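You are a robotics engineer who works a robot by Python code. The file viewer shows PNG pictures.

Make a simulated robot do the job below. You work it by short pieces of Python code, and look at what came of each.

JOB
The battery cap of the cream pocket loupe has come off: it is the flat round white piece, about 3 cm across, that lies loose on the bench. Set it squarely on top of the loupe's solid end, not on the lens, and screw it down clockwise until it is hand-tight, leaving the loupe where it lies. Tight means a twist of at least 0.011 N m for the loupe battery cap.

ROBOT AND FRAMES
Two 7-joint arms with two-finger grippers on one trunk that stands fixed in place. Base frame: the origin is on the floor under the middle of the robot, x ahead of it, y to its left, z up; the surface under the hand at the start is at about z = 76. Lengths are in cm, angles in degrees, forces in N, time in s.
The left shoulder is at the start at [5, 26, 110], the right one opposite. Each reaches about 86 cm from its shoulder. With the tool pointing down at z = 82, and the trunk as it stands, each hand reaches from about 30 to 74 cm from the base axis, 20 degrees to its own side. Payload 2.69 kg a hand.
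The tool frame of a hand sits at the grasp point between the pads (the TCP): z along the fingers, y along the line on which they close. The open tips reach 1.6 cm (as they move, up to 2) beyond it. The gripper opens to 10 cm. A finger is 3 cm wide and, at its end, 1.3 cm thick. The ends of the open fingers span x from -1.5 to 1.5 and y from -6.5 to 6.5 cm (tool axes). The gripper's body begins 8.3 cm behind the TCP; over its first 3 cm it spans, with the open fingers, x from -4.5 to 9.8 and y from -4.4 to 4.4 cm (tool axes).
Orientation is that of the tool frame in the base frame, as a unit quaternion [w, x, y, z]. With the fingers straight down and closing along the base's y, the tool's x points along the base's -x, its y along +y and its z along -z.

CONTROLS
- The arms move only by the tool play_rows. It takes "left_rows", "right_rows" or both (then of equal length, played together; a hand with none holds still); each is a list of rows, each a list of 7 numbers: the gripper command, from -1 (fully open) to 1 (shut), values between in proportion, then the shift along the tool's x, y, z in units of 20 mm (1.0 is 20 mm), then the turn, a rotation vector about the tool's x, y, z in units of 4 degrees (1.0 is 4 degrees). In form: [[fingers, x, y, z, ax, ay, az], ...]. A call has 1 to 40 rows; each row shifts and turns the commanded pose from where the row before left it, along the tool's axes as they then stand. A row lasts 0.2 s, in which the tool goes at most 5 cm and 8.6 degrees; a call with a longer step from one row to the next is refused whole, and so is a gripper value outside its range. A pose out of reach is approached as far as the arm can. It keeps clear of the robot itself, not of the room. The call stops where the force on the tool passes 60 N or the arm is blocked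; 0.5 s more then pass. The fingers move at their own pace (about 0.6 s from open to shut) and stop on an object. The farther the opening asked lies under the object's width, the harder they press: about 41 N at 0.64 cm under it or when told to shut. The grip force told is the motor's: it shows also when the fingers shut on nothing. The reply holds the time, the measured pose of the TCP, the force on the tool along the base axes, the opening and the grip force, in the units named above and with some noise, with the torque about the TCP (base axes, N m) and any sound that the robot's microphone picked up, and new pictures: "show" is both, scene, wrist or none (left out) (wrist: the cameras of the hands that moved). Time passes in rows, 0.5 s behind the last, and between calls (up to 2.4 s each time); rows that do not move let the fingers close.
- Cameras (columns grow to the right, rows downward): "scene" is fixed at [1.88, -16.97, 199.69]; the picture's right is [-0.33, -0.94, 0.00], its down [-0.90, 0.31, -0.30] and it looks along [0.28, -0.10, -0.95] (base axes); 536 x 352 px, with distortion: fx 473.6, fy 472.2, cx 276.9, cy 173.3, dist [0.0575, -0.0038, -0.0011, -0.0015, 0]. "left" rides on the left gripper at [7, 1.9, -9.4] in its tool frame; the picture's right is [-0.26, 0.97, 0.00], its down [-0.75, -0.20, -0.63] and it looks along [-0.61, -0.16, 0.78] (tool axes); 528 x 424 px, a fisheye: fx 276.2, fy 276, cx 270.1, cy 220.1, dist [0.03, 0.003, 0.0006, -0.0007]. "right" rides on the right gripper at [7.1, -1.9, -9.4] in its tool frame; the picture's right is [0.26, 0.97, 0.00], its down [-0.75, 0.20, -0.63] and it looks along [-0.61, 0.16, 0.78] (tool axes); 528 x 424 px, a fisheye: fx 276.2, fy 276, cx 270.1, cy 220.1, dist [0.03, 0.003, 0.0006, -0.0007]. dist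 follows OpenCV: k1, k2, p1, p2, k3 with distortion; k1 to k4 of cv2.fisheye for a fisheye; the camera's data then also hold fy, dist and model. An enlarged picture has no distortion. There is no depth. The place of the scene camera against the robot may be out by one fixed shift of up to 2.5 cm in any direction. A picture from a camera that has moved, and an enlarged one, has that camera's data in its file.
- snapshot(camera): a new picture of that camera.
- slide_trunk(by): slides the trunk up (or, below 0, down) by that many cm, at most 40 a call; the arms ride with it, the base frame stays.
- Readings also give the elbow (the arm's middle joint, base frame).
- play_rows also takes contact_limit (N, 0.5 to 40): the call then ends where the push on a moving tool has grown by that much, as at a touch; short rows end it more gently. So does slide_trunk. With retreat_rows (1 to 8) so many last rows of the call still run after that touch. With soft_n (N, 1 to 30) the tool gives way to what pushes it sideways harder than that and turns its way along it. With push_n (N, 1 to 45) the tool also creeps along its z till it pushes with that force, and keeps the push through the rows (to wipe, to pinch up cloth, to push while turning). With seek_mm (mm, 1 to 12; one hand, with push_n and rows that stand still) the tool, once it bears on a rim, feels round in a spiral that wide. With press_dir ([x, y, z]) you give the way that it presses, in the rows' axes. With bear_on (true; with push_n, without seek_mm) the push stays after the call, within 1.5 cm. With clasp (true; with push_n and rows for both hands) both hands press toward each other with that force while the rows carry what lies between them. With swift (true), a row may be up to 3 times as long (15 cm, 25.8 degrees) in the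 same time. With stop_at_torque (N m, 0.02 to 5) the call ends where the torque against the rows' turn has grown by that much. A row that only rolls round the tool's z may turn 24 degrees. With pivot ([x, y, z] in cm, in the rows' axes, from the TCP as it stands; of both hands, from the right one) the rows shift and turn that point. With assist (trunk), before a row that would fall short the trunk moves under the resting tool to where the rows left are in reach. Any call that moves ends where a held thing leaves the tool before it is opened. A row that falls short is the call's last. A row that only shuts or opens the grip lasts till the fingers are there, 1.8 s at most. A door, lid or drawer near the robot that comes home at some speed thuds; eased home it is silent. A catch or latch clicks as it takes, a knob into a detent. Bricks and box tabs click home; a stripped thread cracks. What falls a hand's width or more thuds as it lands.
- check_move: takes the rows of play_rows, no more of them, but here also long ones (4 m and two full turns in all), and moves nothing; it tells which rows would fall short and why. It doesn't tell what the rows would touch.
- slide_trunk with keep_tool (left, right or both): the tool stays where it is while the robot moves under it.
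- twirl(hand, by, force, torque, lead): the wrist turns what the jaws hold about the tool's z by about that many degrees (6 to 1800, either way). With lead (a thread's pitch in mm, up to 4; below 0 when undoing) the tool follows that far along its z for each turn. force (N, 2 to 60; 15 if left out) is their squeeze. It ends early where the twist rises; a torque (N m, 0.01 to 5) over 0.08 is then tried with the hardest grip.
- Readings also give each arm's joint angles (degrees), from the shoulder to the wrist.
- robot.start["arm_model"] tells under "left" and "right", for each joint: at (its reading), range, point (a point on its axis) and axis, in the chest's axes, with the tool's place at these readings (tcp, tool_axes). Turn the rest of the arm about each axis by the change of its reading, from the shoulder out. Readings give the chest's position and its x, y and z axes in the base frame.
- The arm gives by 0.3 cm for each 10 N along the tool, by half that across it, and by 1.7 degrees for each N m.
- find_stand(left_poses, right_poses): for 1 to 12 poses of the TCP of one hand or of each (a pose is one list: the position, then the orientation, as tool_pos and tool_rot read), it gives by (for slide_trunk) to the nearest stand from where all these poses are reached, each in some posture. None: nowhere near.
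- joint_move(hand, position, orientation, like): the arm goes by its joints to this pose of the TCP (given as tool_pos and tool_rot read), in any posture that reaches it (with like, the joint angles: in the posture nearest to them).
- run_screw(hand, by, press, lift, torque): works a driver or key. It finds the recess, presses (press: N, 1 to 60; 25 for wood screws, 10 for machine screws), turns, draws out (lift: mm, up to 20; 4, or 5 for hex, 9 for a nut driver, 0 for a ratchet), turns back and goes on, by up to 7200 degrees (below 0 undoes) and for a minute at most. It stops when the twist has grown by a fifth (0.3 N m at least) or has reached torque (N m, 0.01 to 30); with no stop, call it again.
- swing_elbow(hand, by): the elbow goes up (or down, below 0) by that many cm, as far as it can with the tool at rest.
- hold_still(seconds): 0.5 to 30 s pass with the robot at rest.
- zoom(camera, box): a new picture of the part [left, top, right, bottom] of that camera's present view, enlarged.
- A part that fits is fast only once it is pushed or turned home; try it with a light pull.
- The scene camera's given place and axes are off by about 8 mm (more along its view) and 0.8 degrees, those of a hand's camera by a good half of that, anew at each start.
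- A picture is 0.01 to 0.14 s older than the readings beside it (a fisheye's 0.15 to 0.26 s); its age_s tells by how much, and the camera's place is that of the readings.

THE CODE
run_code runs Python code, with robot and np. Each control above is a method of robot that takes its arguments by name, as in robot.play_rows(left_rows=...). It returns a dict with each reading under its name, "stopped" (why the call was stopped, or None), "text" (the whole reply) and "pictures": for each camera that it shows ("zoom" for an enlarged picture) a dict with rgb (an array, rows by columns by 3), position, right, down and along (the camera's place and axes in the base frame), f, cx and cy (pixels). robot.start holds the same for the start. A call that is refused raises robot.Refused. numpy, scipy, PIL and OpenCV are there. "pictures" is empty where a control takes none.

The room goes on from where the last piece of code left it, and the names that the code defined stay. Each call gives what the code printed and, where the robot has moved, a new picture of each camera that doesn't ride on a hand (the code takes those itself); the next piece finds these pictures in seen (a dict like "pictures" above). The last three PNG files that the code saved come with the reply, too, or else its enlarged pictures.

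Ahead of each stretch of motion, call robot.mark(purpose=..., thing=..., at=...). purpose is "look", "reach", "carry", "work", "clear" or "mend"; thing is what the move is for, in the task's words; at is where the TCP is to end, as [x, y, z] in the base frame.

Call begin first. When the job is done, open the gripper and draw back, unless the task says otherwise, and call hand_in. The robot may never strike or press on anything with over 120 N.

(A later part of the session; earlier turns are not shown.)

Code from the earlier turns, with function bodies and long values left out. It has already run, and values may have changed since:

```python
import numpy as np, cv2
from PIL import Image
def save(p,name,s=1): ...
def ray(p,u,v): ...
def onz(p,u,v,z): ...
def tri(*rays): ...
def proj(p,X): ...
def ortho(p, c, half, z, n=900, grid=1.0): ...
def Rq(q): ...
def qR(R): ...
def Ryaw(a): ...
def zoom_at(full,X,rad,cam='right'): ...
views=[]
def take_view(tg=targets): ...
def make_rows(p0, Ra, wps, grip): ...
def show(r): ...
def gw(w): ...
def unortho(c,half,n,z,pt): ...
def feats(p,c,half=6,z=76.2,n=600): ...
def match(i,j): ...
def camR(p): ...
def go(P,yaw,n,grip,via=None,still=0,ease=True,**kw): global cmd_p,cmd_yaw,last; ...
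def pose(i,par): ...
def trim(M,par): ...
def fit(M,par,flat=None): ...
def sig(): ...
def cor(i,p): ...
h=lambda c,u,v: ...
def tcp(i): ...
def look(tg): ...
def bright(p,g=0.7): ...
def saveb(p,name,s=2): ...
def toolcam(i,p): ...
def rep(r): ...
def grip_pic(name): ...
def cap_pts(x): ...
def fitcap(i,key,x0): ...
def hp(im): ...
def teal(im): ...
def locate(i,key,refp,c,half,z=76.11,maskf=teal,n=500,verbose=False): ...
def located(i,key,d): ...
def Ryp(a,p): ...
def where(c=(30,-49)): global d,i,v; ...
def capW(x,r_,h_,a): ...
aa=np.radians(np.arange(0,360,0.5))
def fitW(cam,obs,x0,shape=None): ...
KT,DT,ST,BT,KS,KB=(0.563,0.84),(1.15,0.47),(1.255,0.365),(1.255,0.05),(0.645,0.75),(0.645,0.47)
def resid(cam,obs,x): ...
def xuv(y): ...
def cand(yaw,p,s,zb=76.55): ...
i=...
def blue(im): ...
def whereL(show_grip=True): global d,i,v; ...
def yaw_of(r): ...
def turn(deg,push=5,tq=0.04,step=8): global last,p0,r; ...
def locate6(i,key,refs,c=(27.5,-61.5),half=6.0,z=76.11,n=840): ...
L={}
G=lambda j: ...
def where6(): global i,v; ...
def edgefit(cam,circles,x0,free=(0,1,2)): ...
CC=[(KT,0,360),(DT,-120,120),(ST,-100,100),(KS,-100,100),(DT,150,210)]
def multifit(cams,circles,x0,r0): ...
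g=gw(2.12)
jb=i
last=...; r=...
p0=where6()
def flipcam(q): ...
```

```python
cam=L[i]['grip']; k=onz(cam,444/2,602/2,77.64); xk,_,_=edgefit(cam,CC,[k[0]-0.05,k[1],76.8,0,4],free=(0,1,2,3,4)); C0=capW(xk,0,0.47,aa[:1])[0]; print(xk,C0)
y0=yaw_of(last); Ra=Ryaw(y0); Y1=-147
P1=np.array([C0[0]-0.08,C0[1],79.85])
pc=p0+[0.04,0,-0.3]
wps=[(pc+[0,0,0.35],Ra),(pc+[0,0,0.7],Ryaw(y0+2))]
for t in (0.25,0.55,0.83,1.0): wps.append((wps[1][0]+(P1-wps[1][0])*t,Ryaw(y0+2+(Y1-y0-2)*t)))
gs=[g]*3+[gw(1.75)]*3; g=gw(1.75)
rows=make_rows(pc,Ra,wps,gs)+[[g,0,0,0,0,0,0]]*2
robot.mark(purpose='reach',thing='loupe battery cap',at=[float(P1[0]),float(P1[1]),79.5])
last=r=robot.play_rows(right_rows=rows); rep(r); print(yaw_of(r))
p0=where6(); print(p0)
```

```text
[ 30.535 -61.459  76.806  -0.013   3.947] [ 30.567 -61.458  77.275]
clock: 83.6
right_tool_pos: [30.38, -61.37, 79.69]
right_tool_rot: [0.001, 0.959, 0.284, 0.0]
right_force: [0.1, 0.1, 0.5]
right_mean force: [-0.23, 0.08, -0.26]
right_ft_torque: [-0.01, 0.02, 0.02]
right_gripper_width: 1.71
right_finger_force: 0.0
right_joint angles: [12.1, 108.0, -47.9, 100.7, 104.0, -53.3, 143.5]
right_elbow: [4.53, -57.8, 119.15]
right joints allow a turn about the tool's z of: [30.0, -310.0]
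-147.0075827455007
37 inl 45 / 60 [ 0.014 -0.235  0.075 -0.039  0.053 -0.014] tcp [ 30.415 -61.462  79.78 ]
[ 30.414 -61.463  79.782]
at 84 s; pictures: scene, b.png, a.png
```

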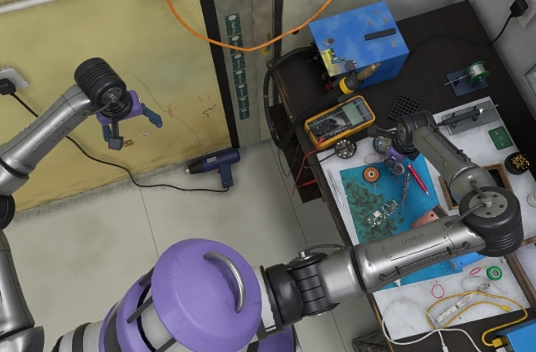

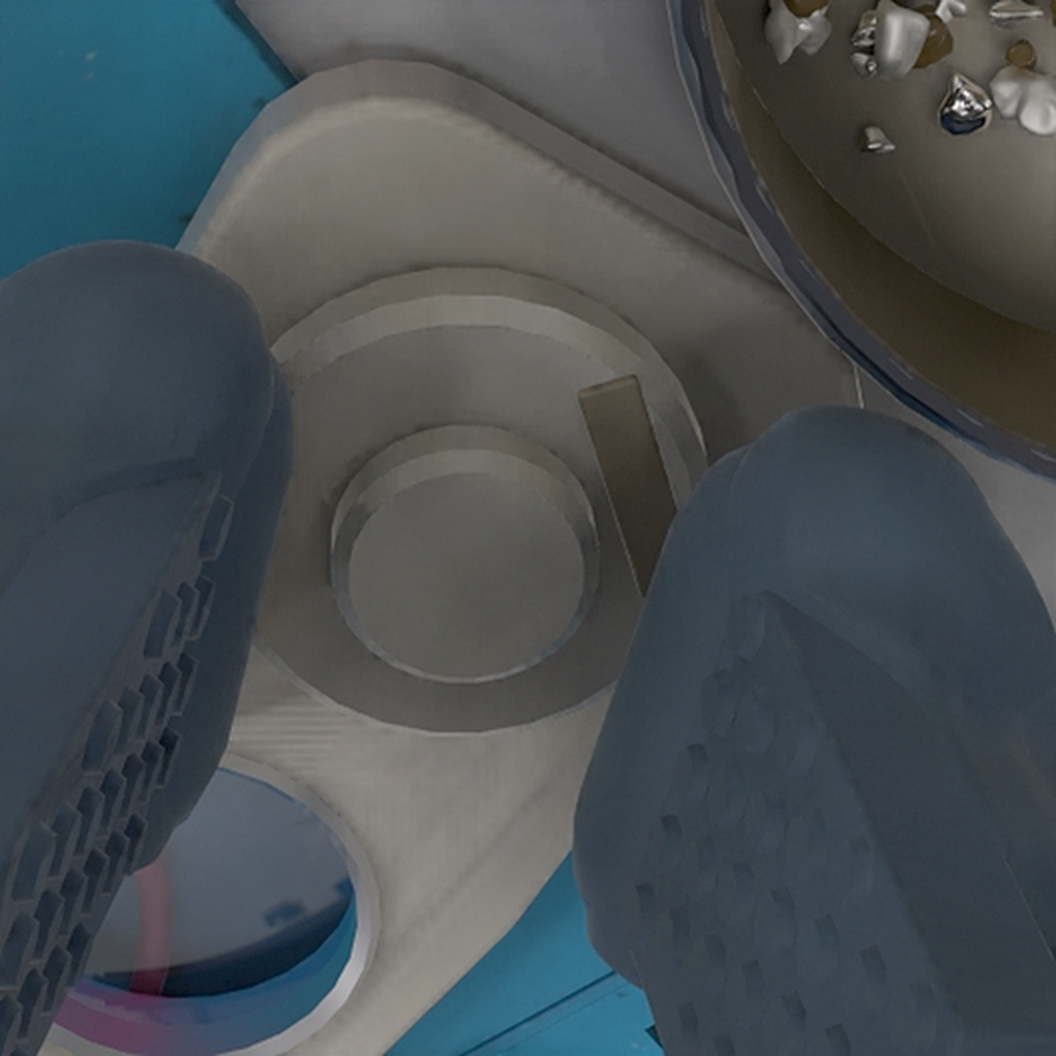

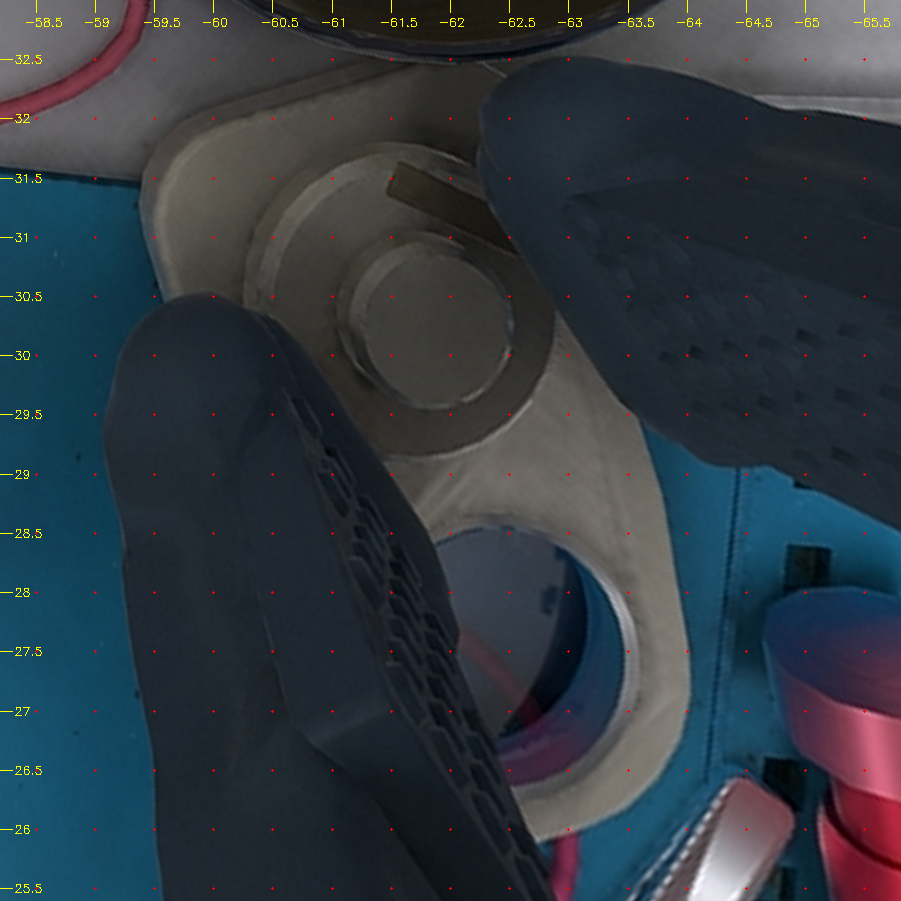

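```python
def gapfit(j,pt,z):
    cam=flipcam(toolcam(j,views[j]['z']['grip'])); k=onz(cam,pt[0]/2,pt[1]/2,-z)
    x,e_,n_=edgefit(cam,CC,[k[0],k[1],-z-0.84,2,3],free=(0,1,2,3,4))
    w=views[j]['r']['right_gripper_width']; zc=1.75-((2.85-(w/2+0.685))**2-0.9**2)/18.4
    Pp=np.vstack([capW(x,r_,h_,aa) for r_,h_ in (ST,DT)]); Pp=Pp[abs(Pp[:,0])<0.9]
    gaps=[np.hypot(Pp[:,1]-sy*(w/2+0.685),Pp[:,2]+zc).min()-0.65 for sy in (1,-1)]
    c=capW(x,0,0.47,aa[:1])[0]*[1,-1,-1]; print(x,'top centre in tool',c,'gaps',np.round(gaps,3)); return c,gaps
c,gaps=gapfit(i,(467,574),2.15)
jb=i; dy=c[1]-0.035; dz=c[2]-2.24
assert abs(dy)<0.2 and abs(c[0])<0.25 and 0<dz<0.45
robot.mark(purpose='work',thing='loupe battery cap',at=[30.5,-61.45,79.5])
rows=[[g,(c[0]-0.03)/2,dy/2,dz*0.25,0,0,0],[g,0,0,dz*0.25,0,0,0]]+[[g,0,0,0,0,0,0]]*3+[[g,0,0,0,0,0,a/4] for a in (1.5,3,3,3,3,1.5)]+[[g,0,0,0,0,0,0]]*2
last=r=robot.play_rows(right_rows=rows[:2])
last=r=robot.play_rows(right_rows=rows[2:],push_n=5,stop_at_torque=0.08); rep(r); print('yaw',yaw_of(r))
p0=where6(); print(p0)
Image.fromarray(np.hstack([np.clip((ortho(L[j]['lz'],(29.2,-62),3.8,76.78,800,grid=0.5)/255.)**0.7*255,0,255).astype(np.uint8) for j in (jb,i)])).save('a.png')
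```

```text
[ 0.119 -0.087 -2.938  1.542  3.352] top centre in tool [0.147 0.1   2.469] gaps [0.233 0.195]
clock: 87.2
right_tool_pos: [30.54, -61.45, 79.46]
right_tool_rot: [0.004, 0.988, 0.155, 0.0]
right_force: [-0.5, -0.4, 3.9]
right_mean force: [-1.42, 0.0, 5.18]
right_ft_torque: [0.05, 0.04, 0.03]
right_gripper_width: 1.71
right_finger_force: 0.1
right_joint angles: [10.8, 107.5, -46.9, 100.4, 103.3, -53.0, 159.2]
right_elbow: [4.55, -57.71, 118.77]
right joints allow a turn about the tool's z of: [10.0, -330.0]
yaw -162.16820720113907
38 inl 24 / 43 [-0.025 -0.091 -0.038 -0.013  0.1   -0.009] tcp [ 30.567 -61.445  79.497]
[ 30.568 -61.443  79.497]
at 87 s; pictures: scene, b.png, a.png
```

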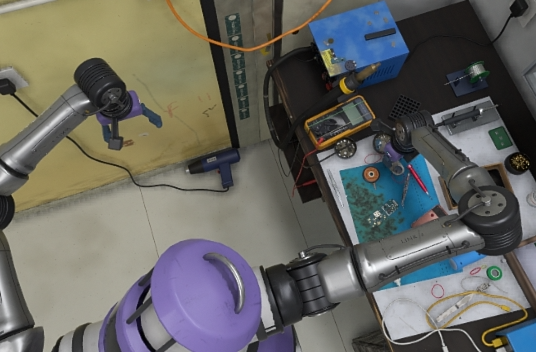

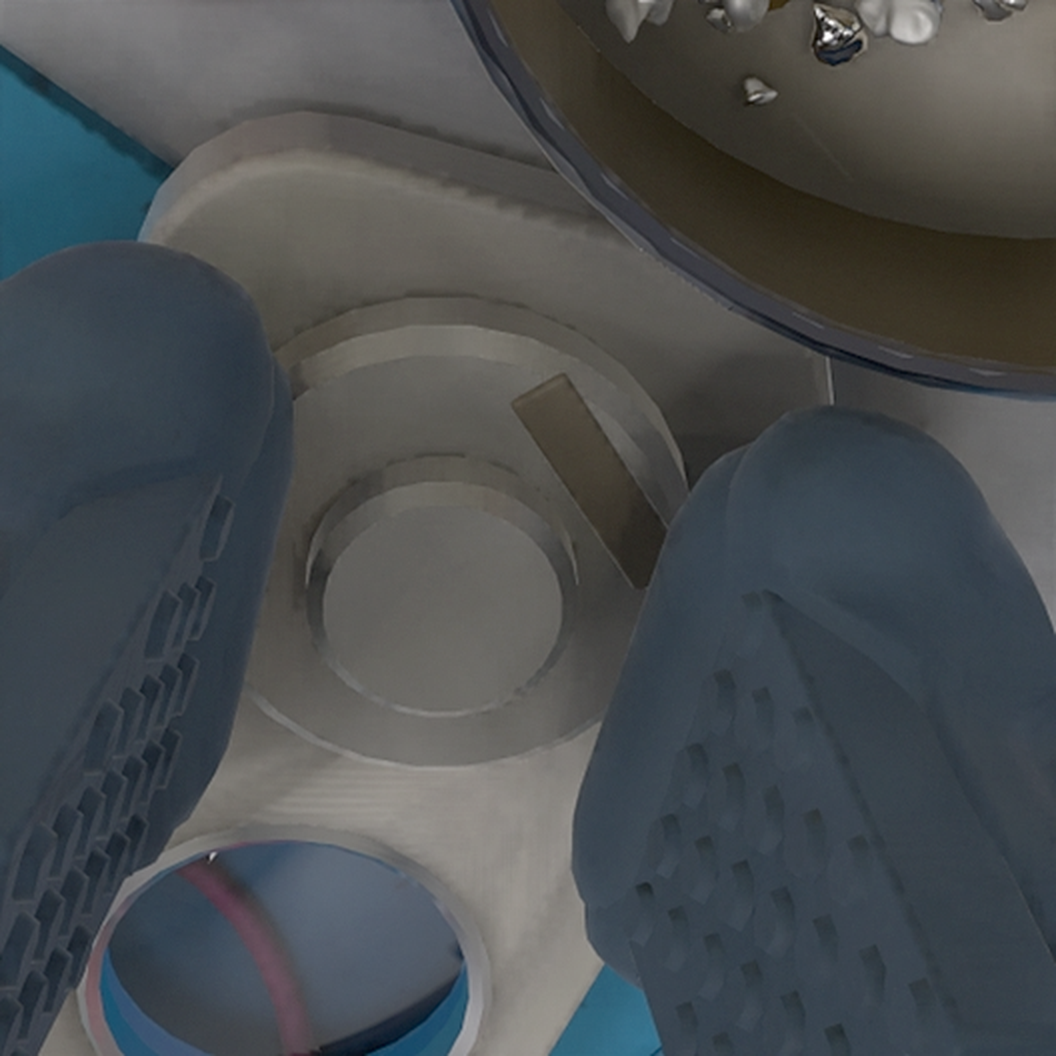

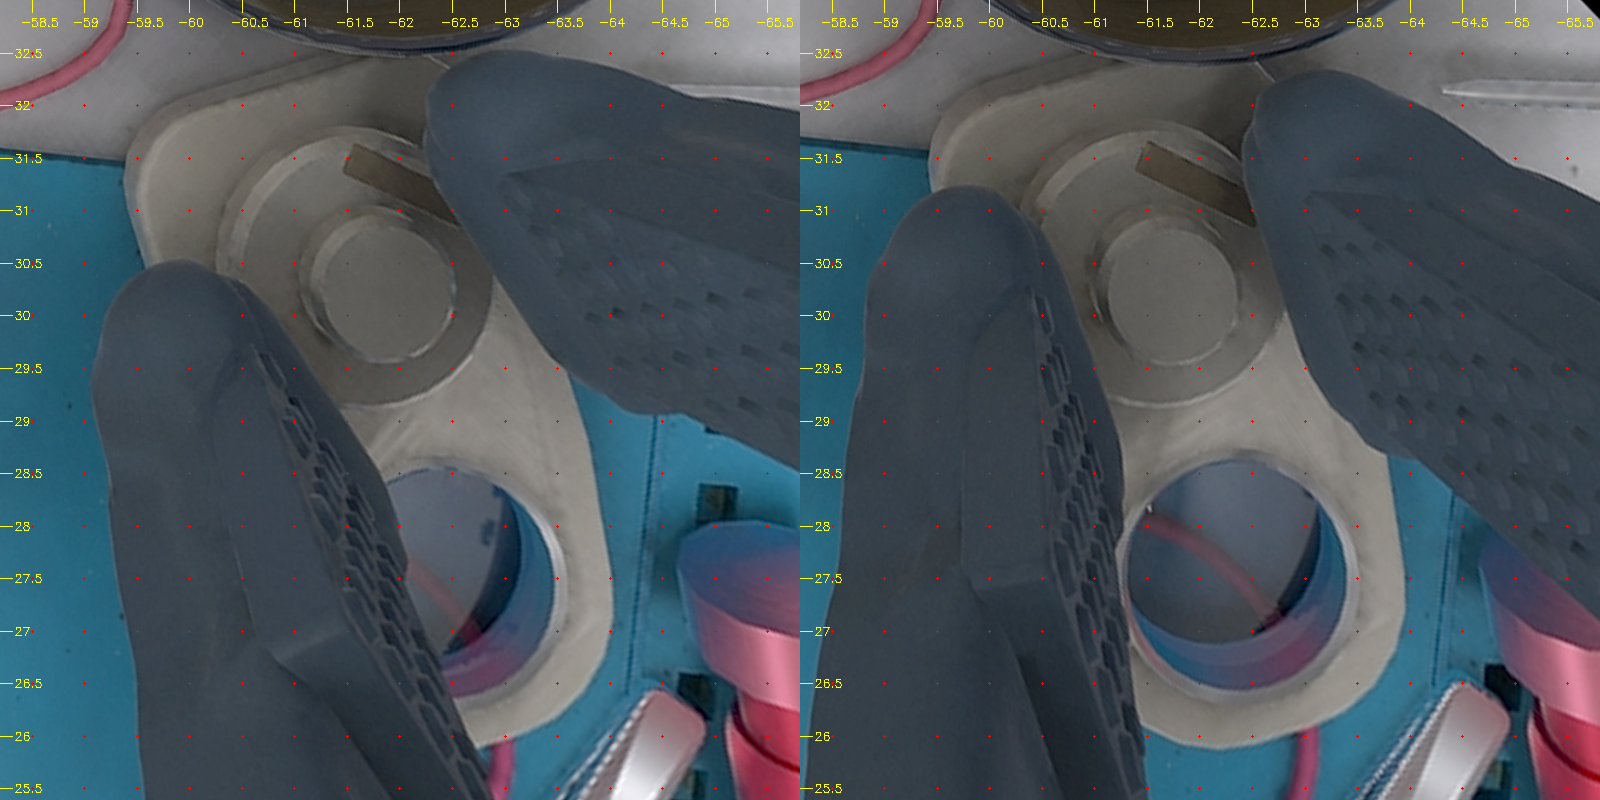

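```python
robot.mark(purpose='clear',thing='loupe battery cap',at=[30.5,-61.45,92.0])
zs_=[0.35,0.9,1.6,2.3,2.6,2.3,1.6,0.8,0.2,0,0]
gs=[g,g,gw(2.5),gw(4),gw(6),gw(8),-1,-1,-1,-1,-1]
last=r=robot.play_rows(right_rows=[[a,0,0,-b/2,0,0,0] for a,b in zip(gs,zs_)]); rep(r)
v=look({'lz':((29.5,-62,76.5),4.5),'all':((32,-55,76.3),13)})
saveb(v['z']['lz'],'a.png'); saveb(v['z']['all'],'b.png')
z=robot.zoom(camera='scene',box=[330,135,430,201]); save(z['pictures']['zoom'],'c.png',2)
```

```text
clock: 89.5
right_tool_pos: [30.38, -61.3, 91.82]
right_tool_rot: [0.002, 0.988, 0.156, -0.001]
right_force: [0.3, 0.0, 0.1]
right_mean force: [0.35, -0.12, -0.14]
right_ft_torque: [0.01, 0.0, 0.02]
right_gripper_width: 9.98
right_finger_force: 0.1
right_joint angles: [18.6, 119.6, -42.2, 103.2, 114.8, -65.4, 154.3]
right_elbow: [1.61, -55.15, 124.9]
right joints allow a turn about the tool's z of: [50.0, -330.0]
at 90 s; pictures: scene, a.png, b.png, c.png
```

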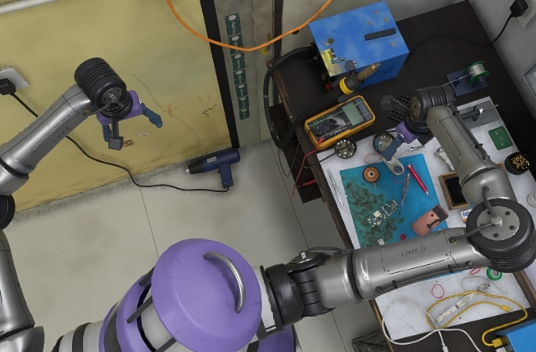

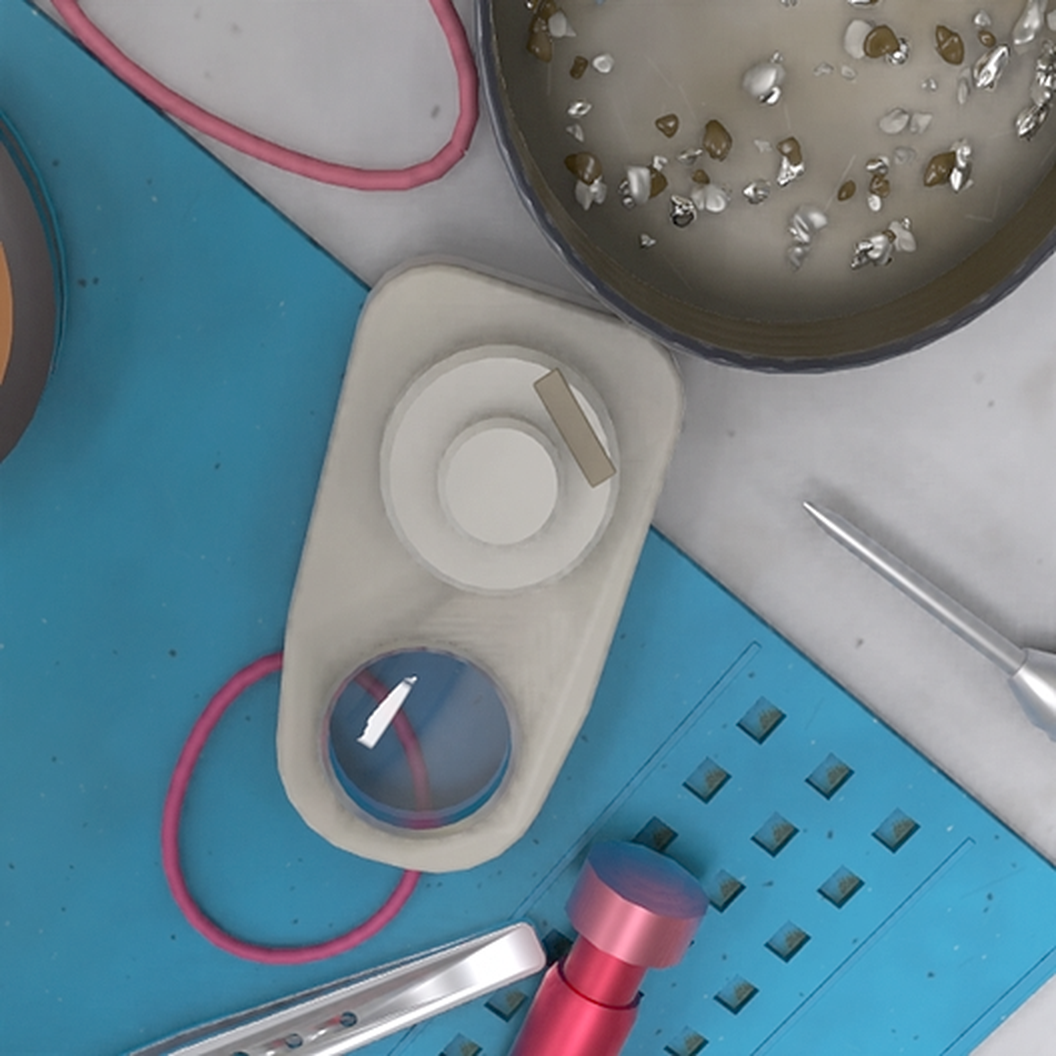

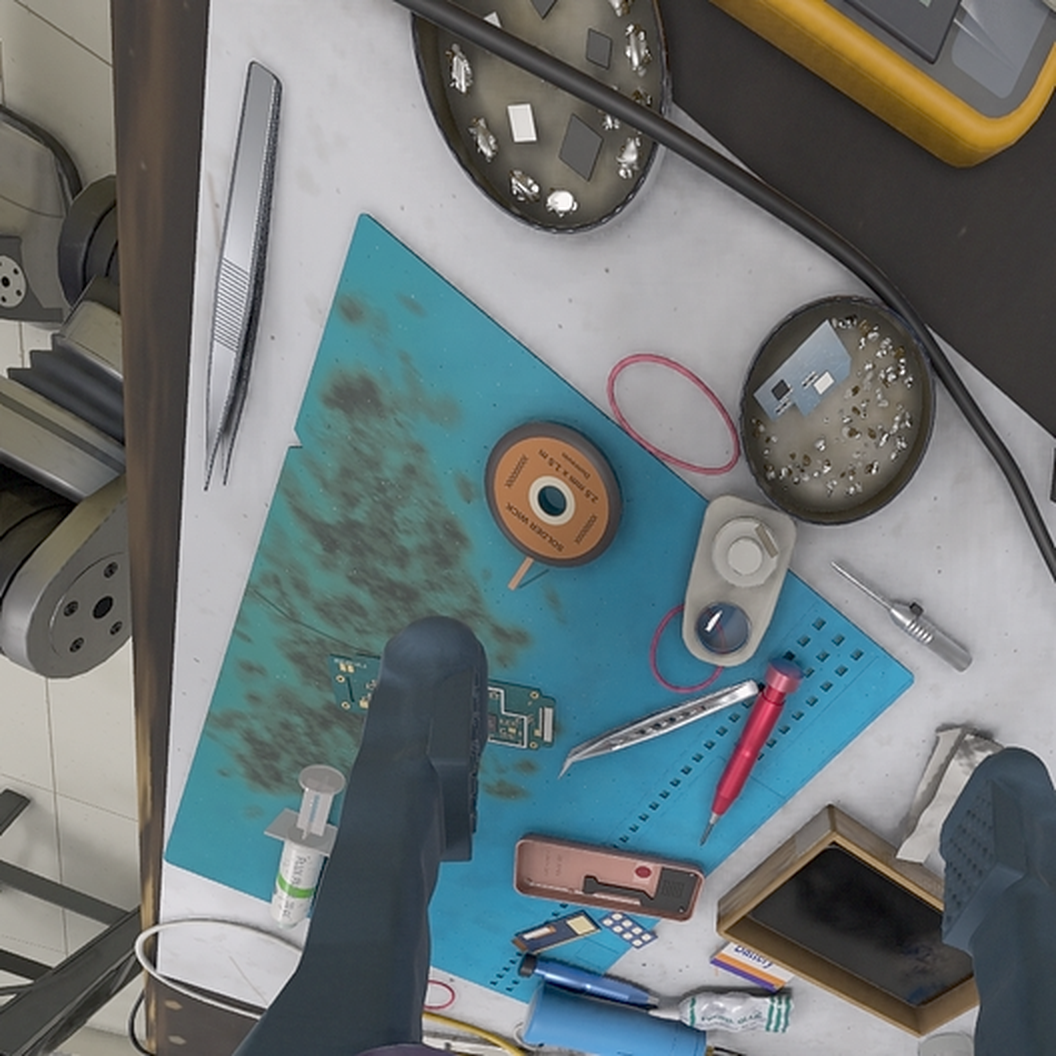

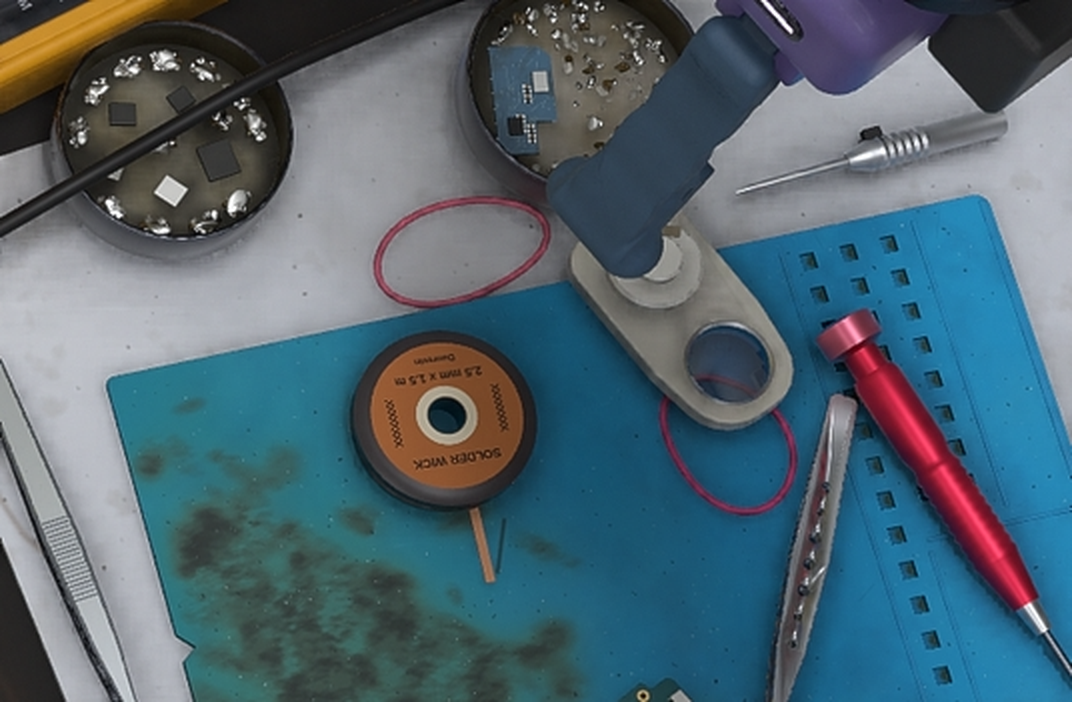

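Request:
hand_in()

```text
Handed in.
```

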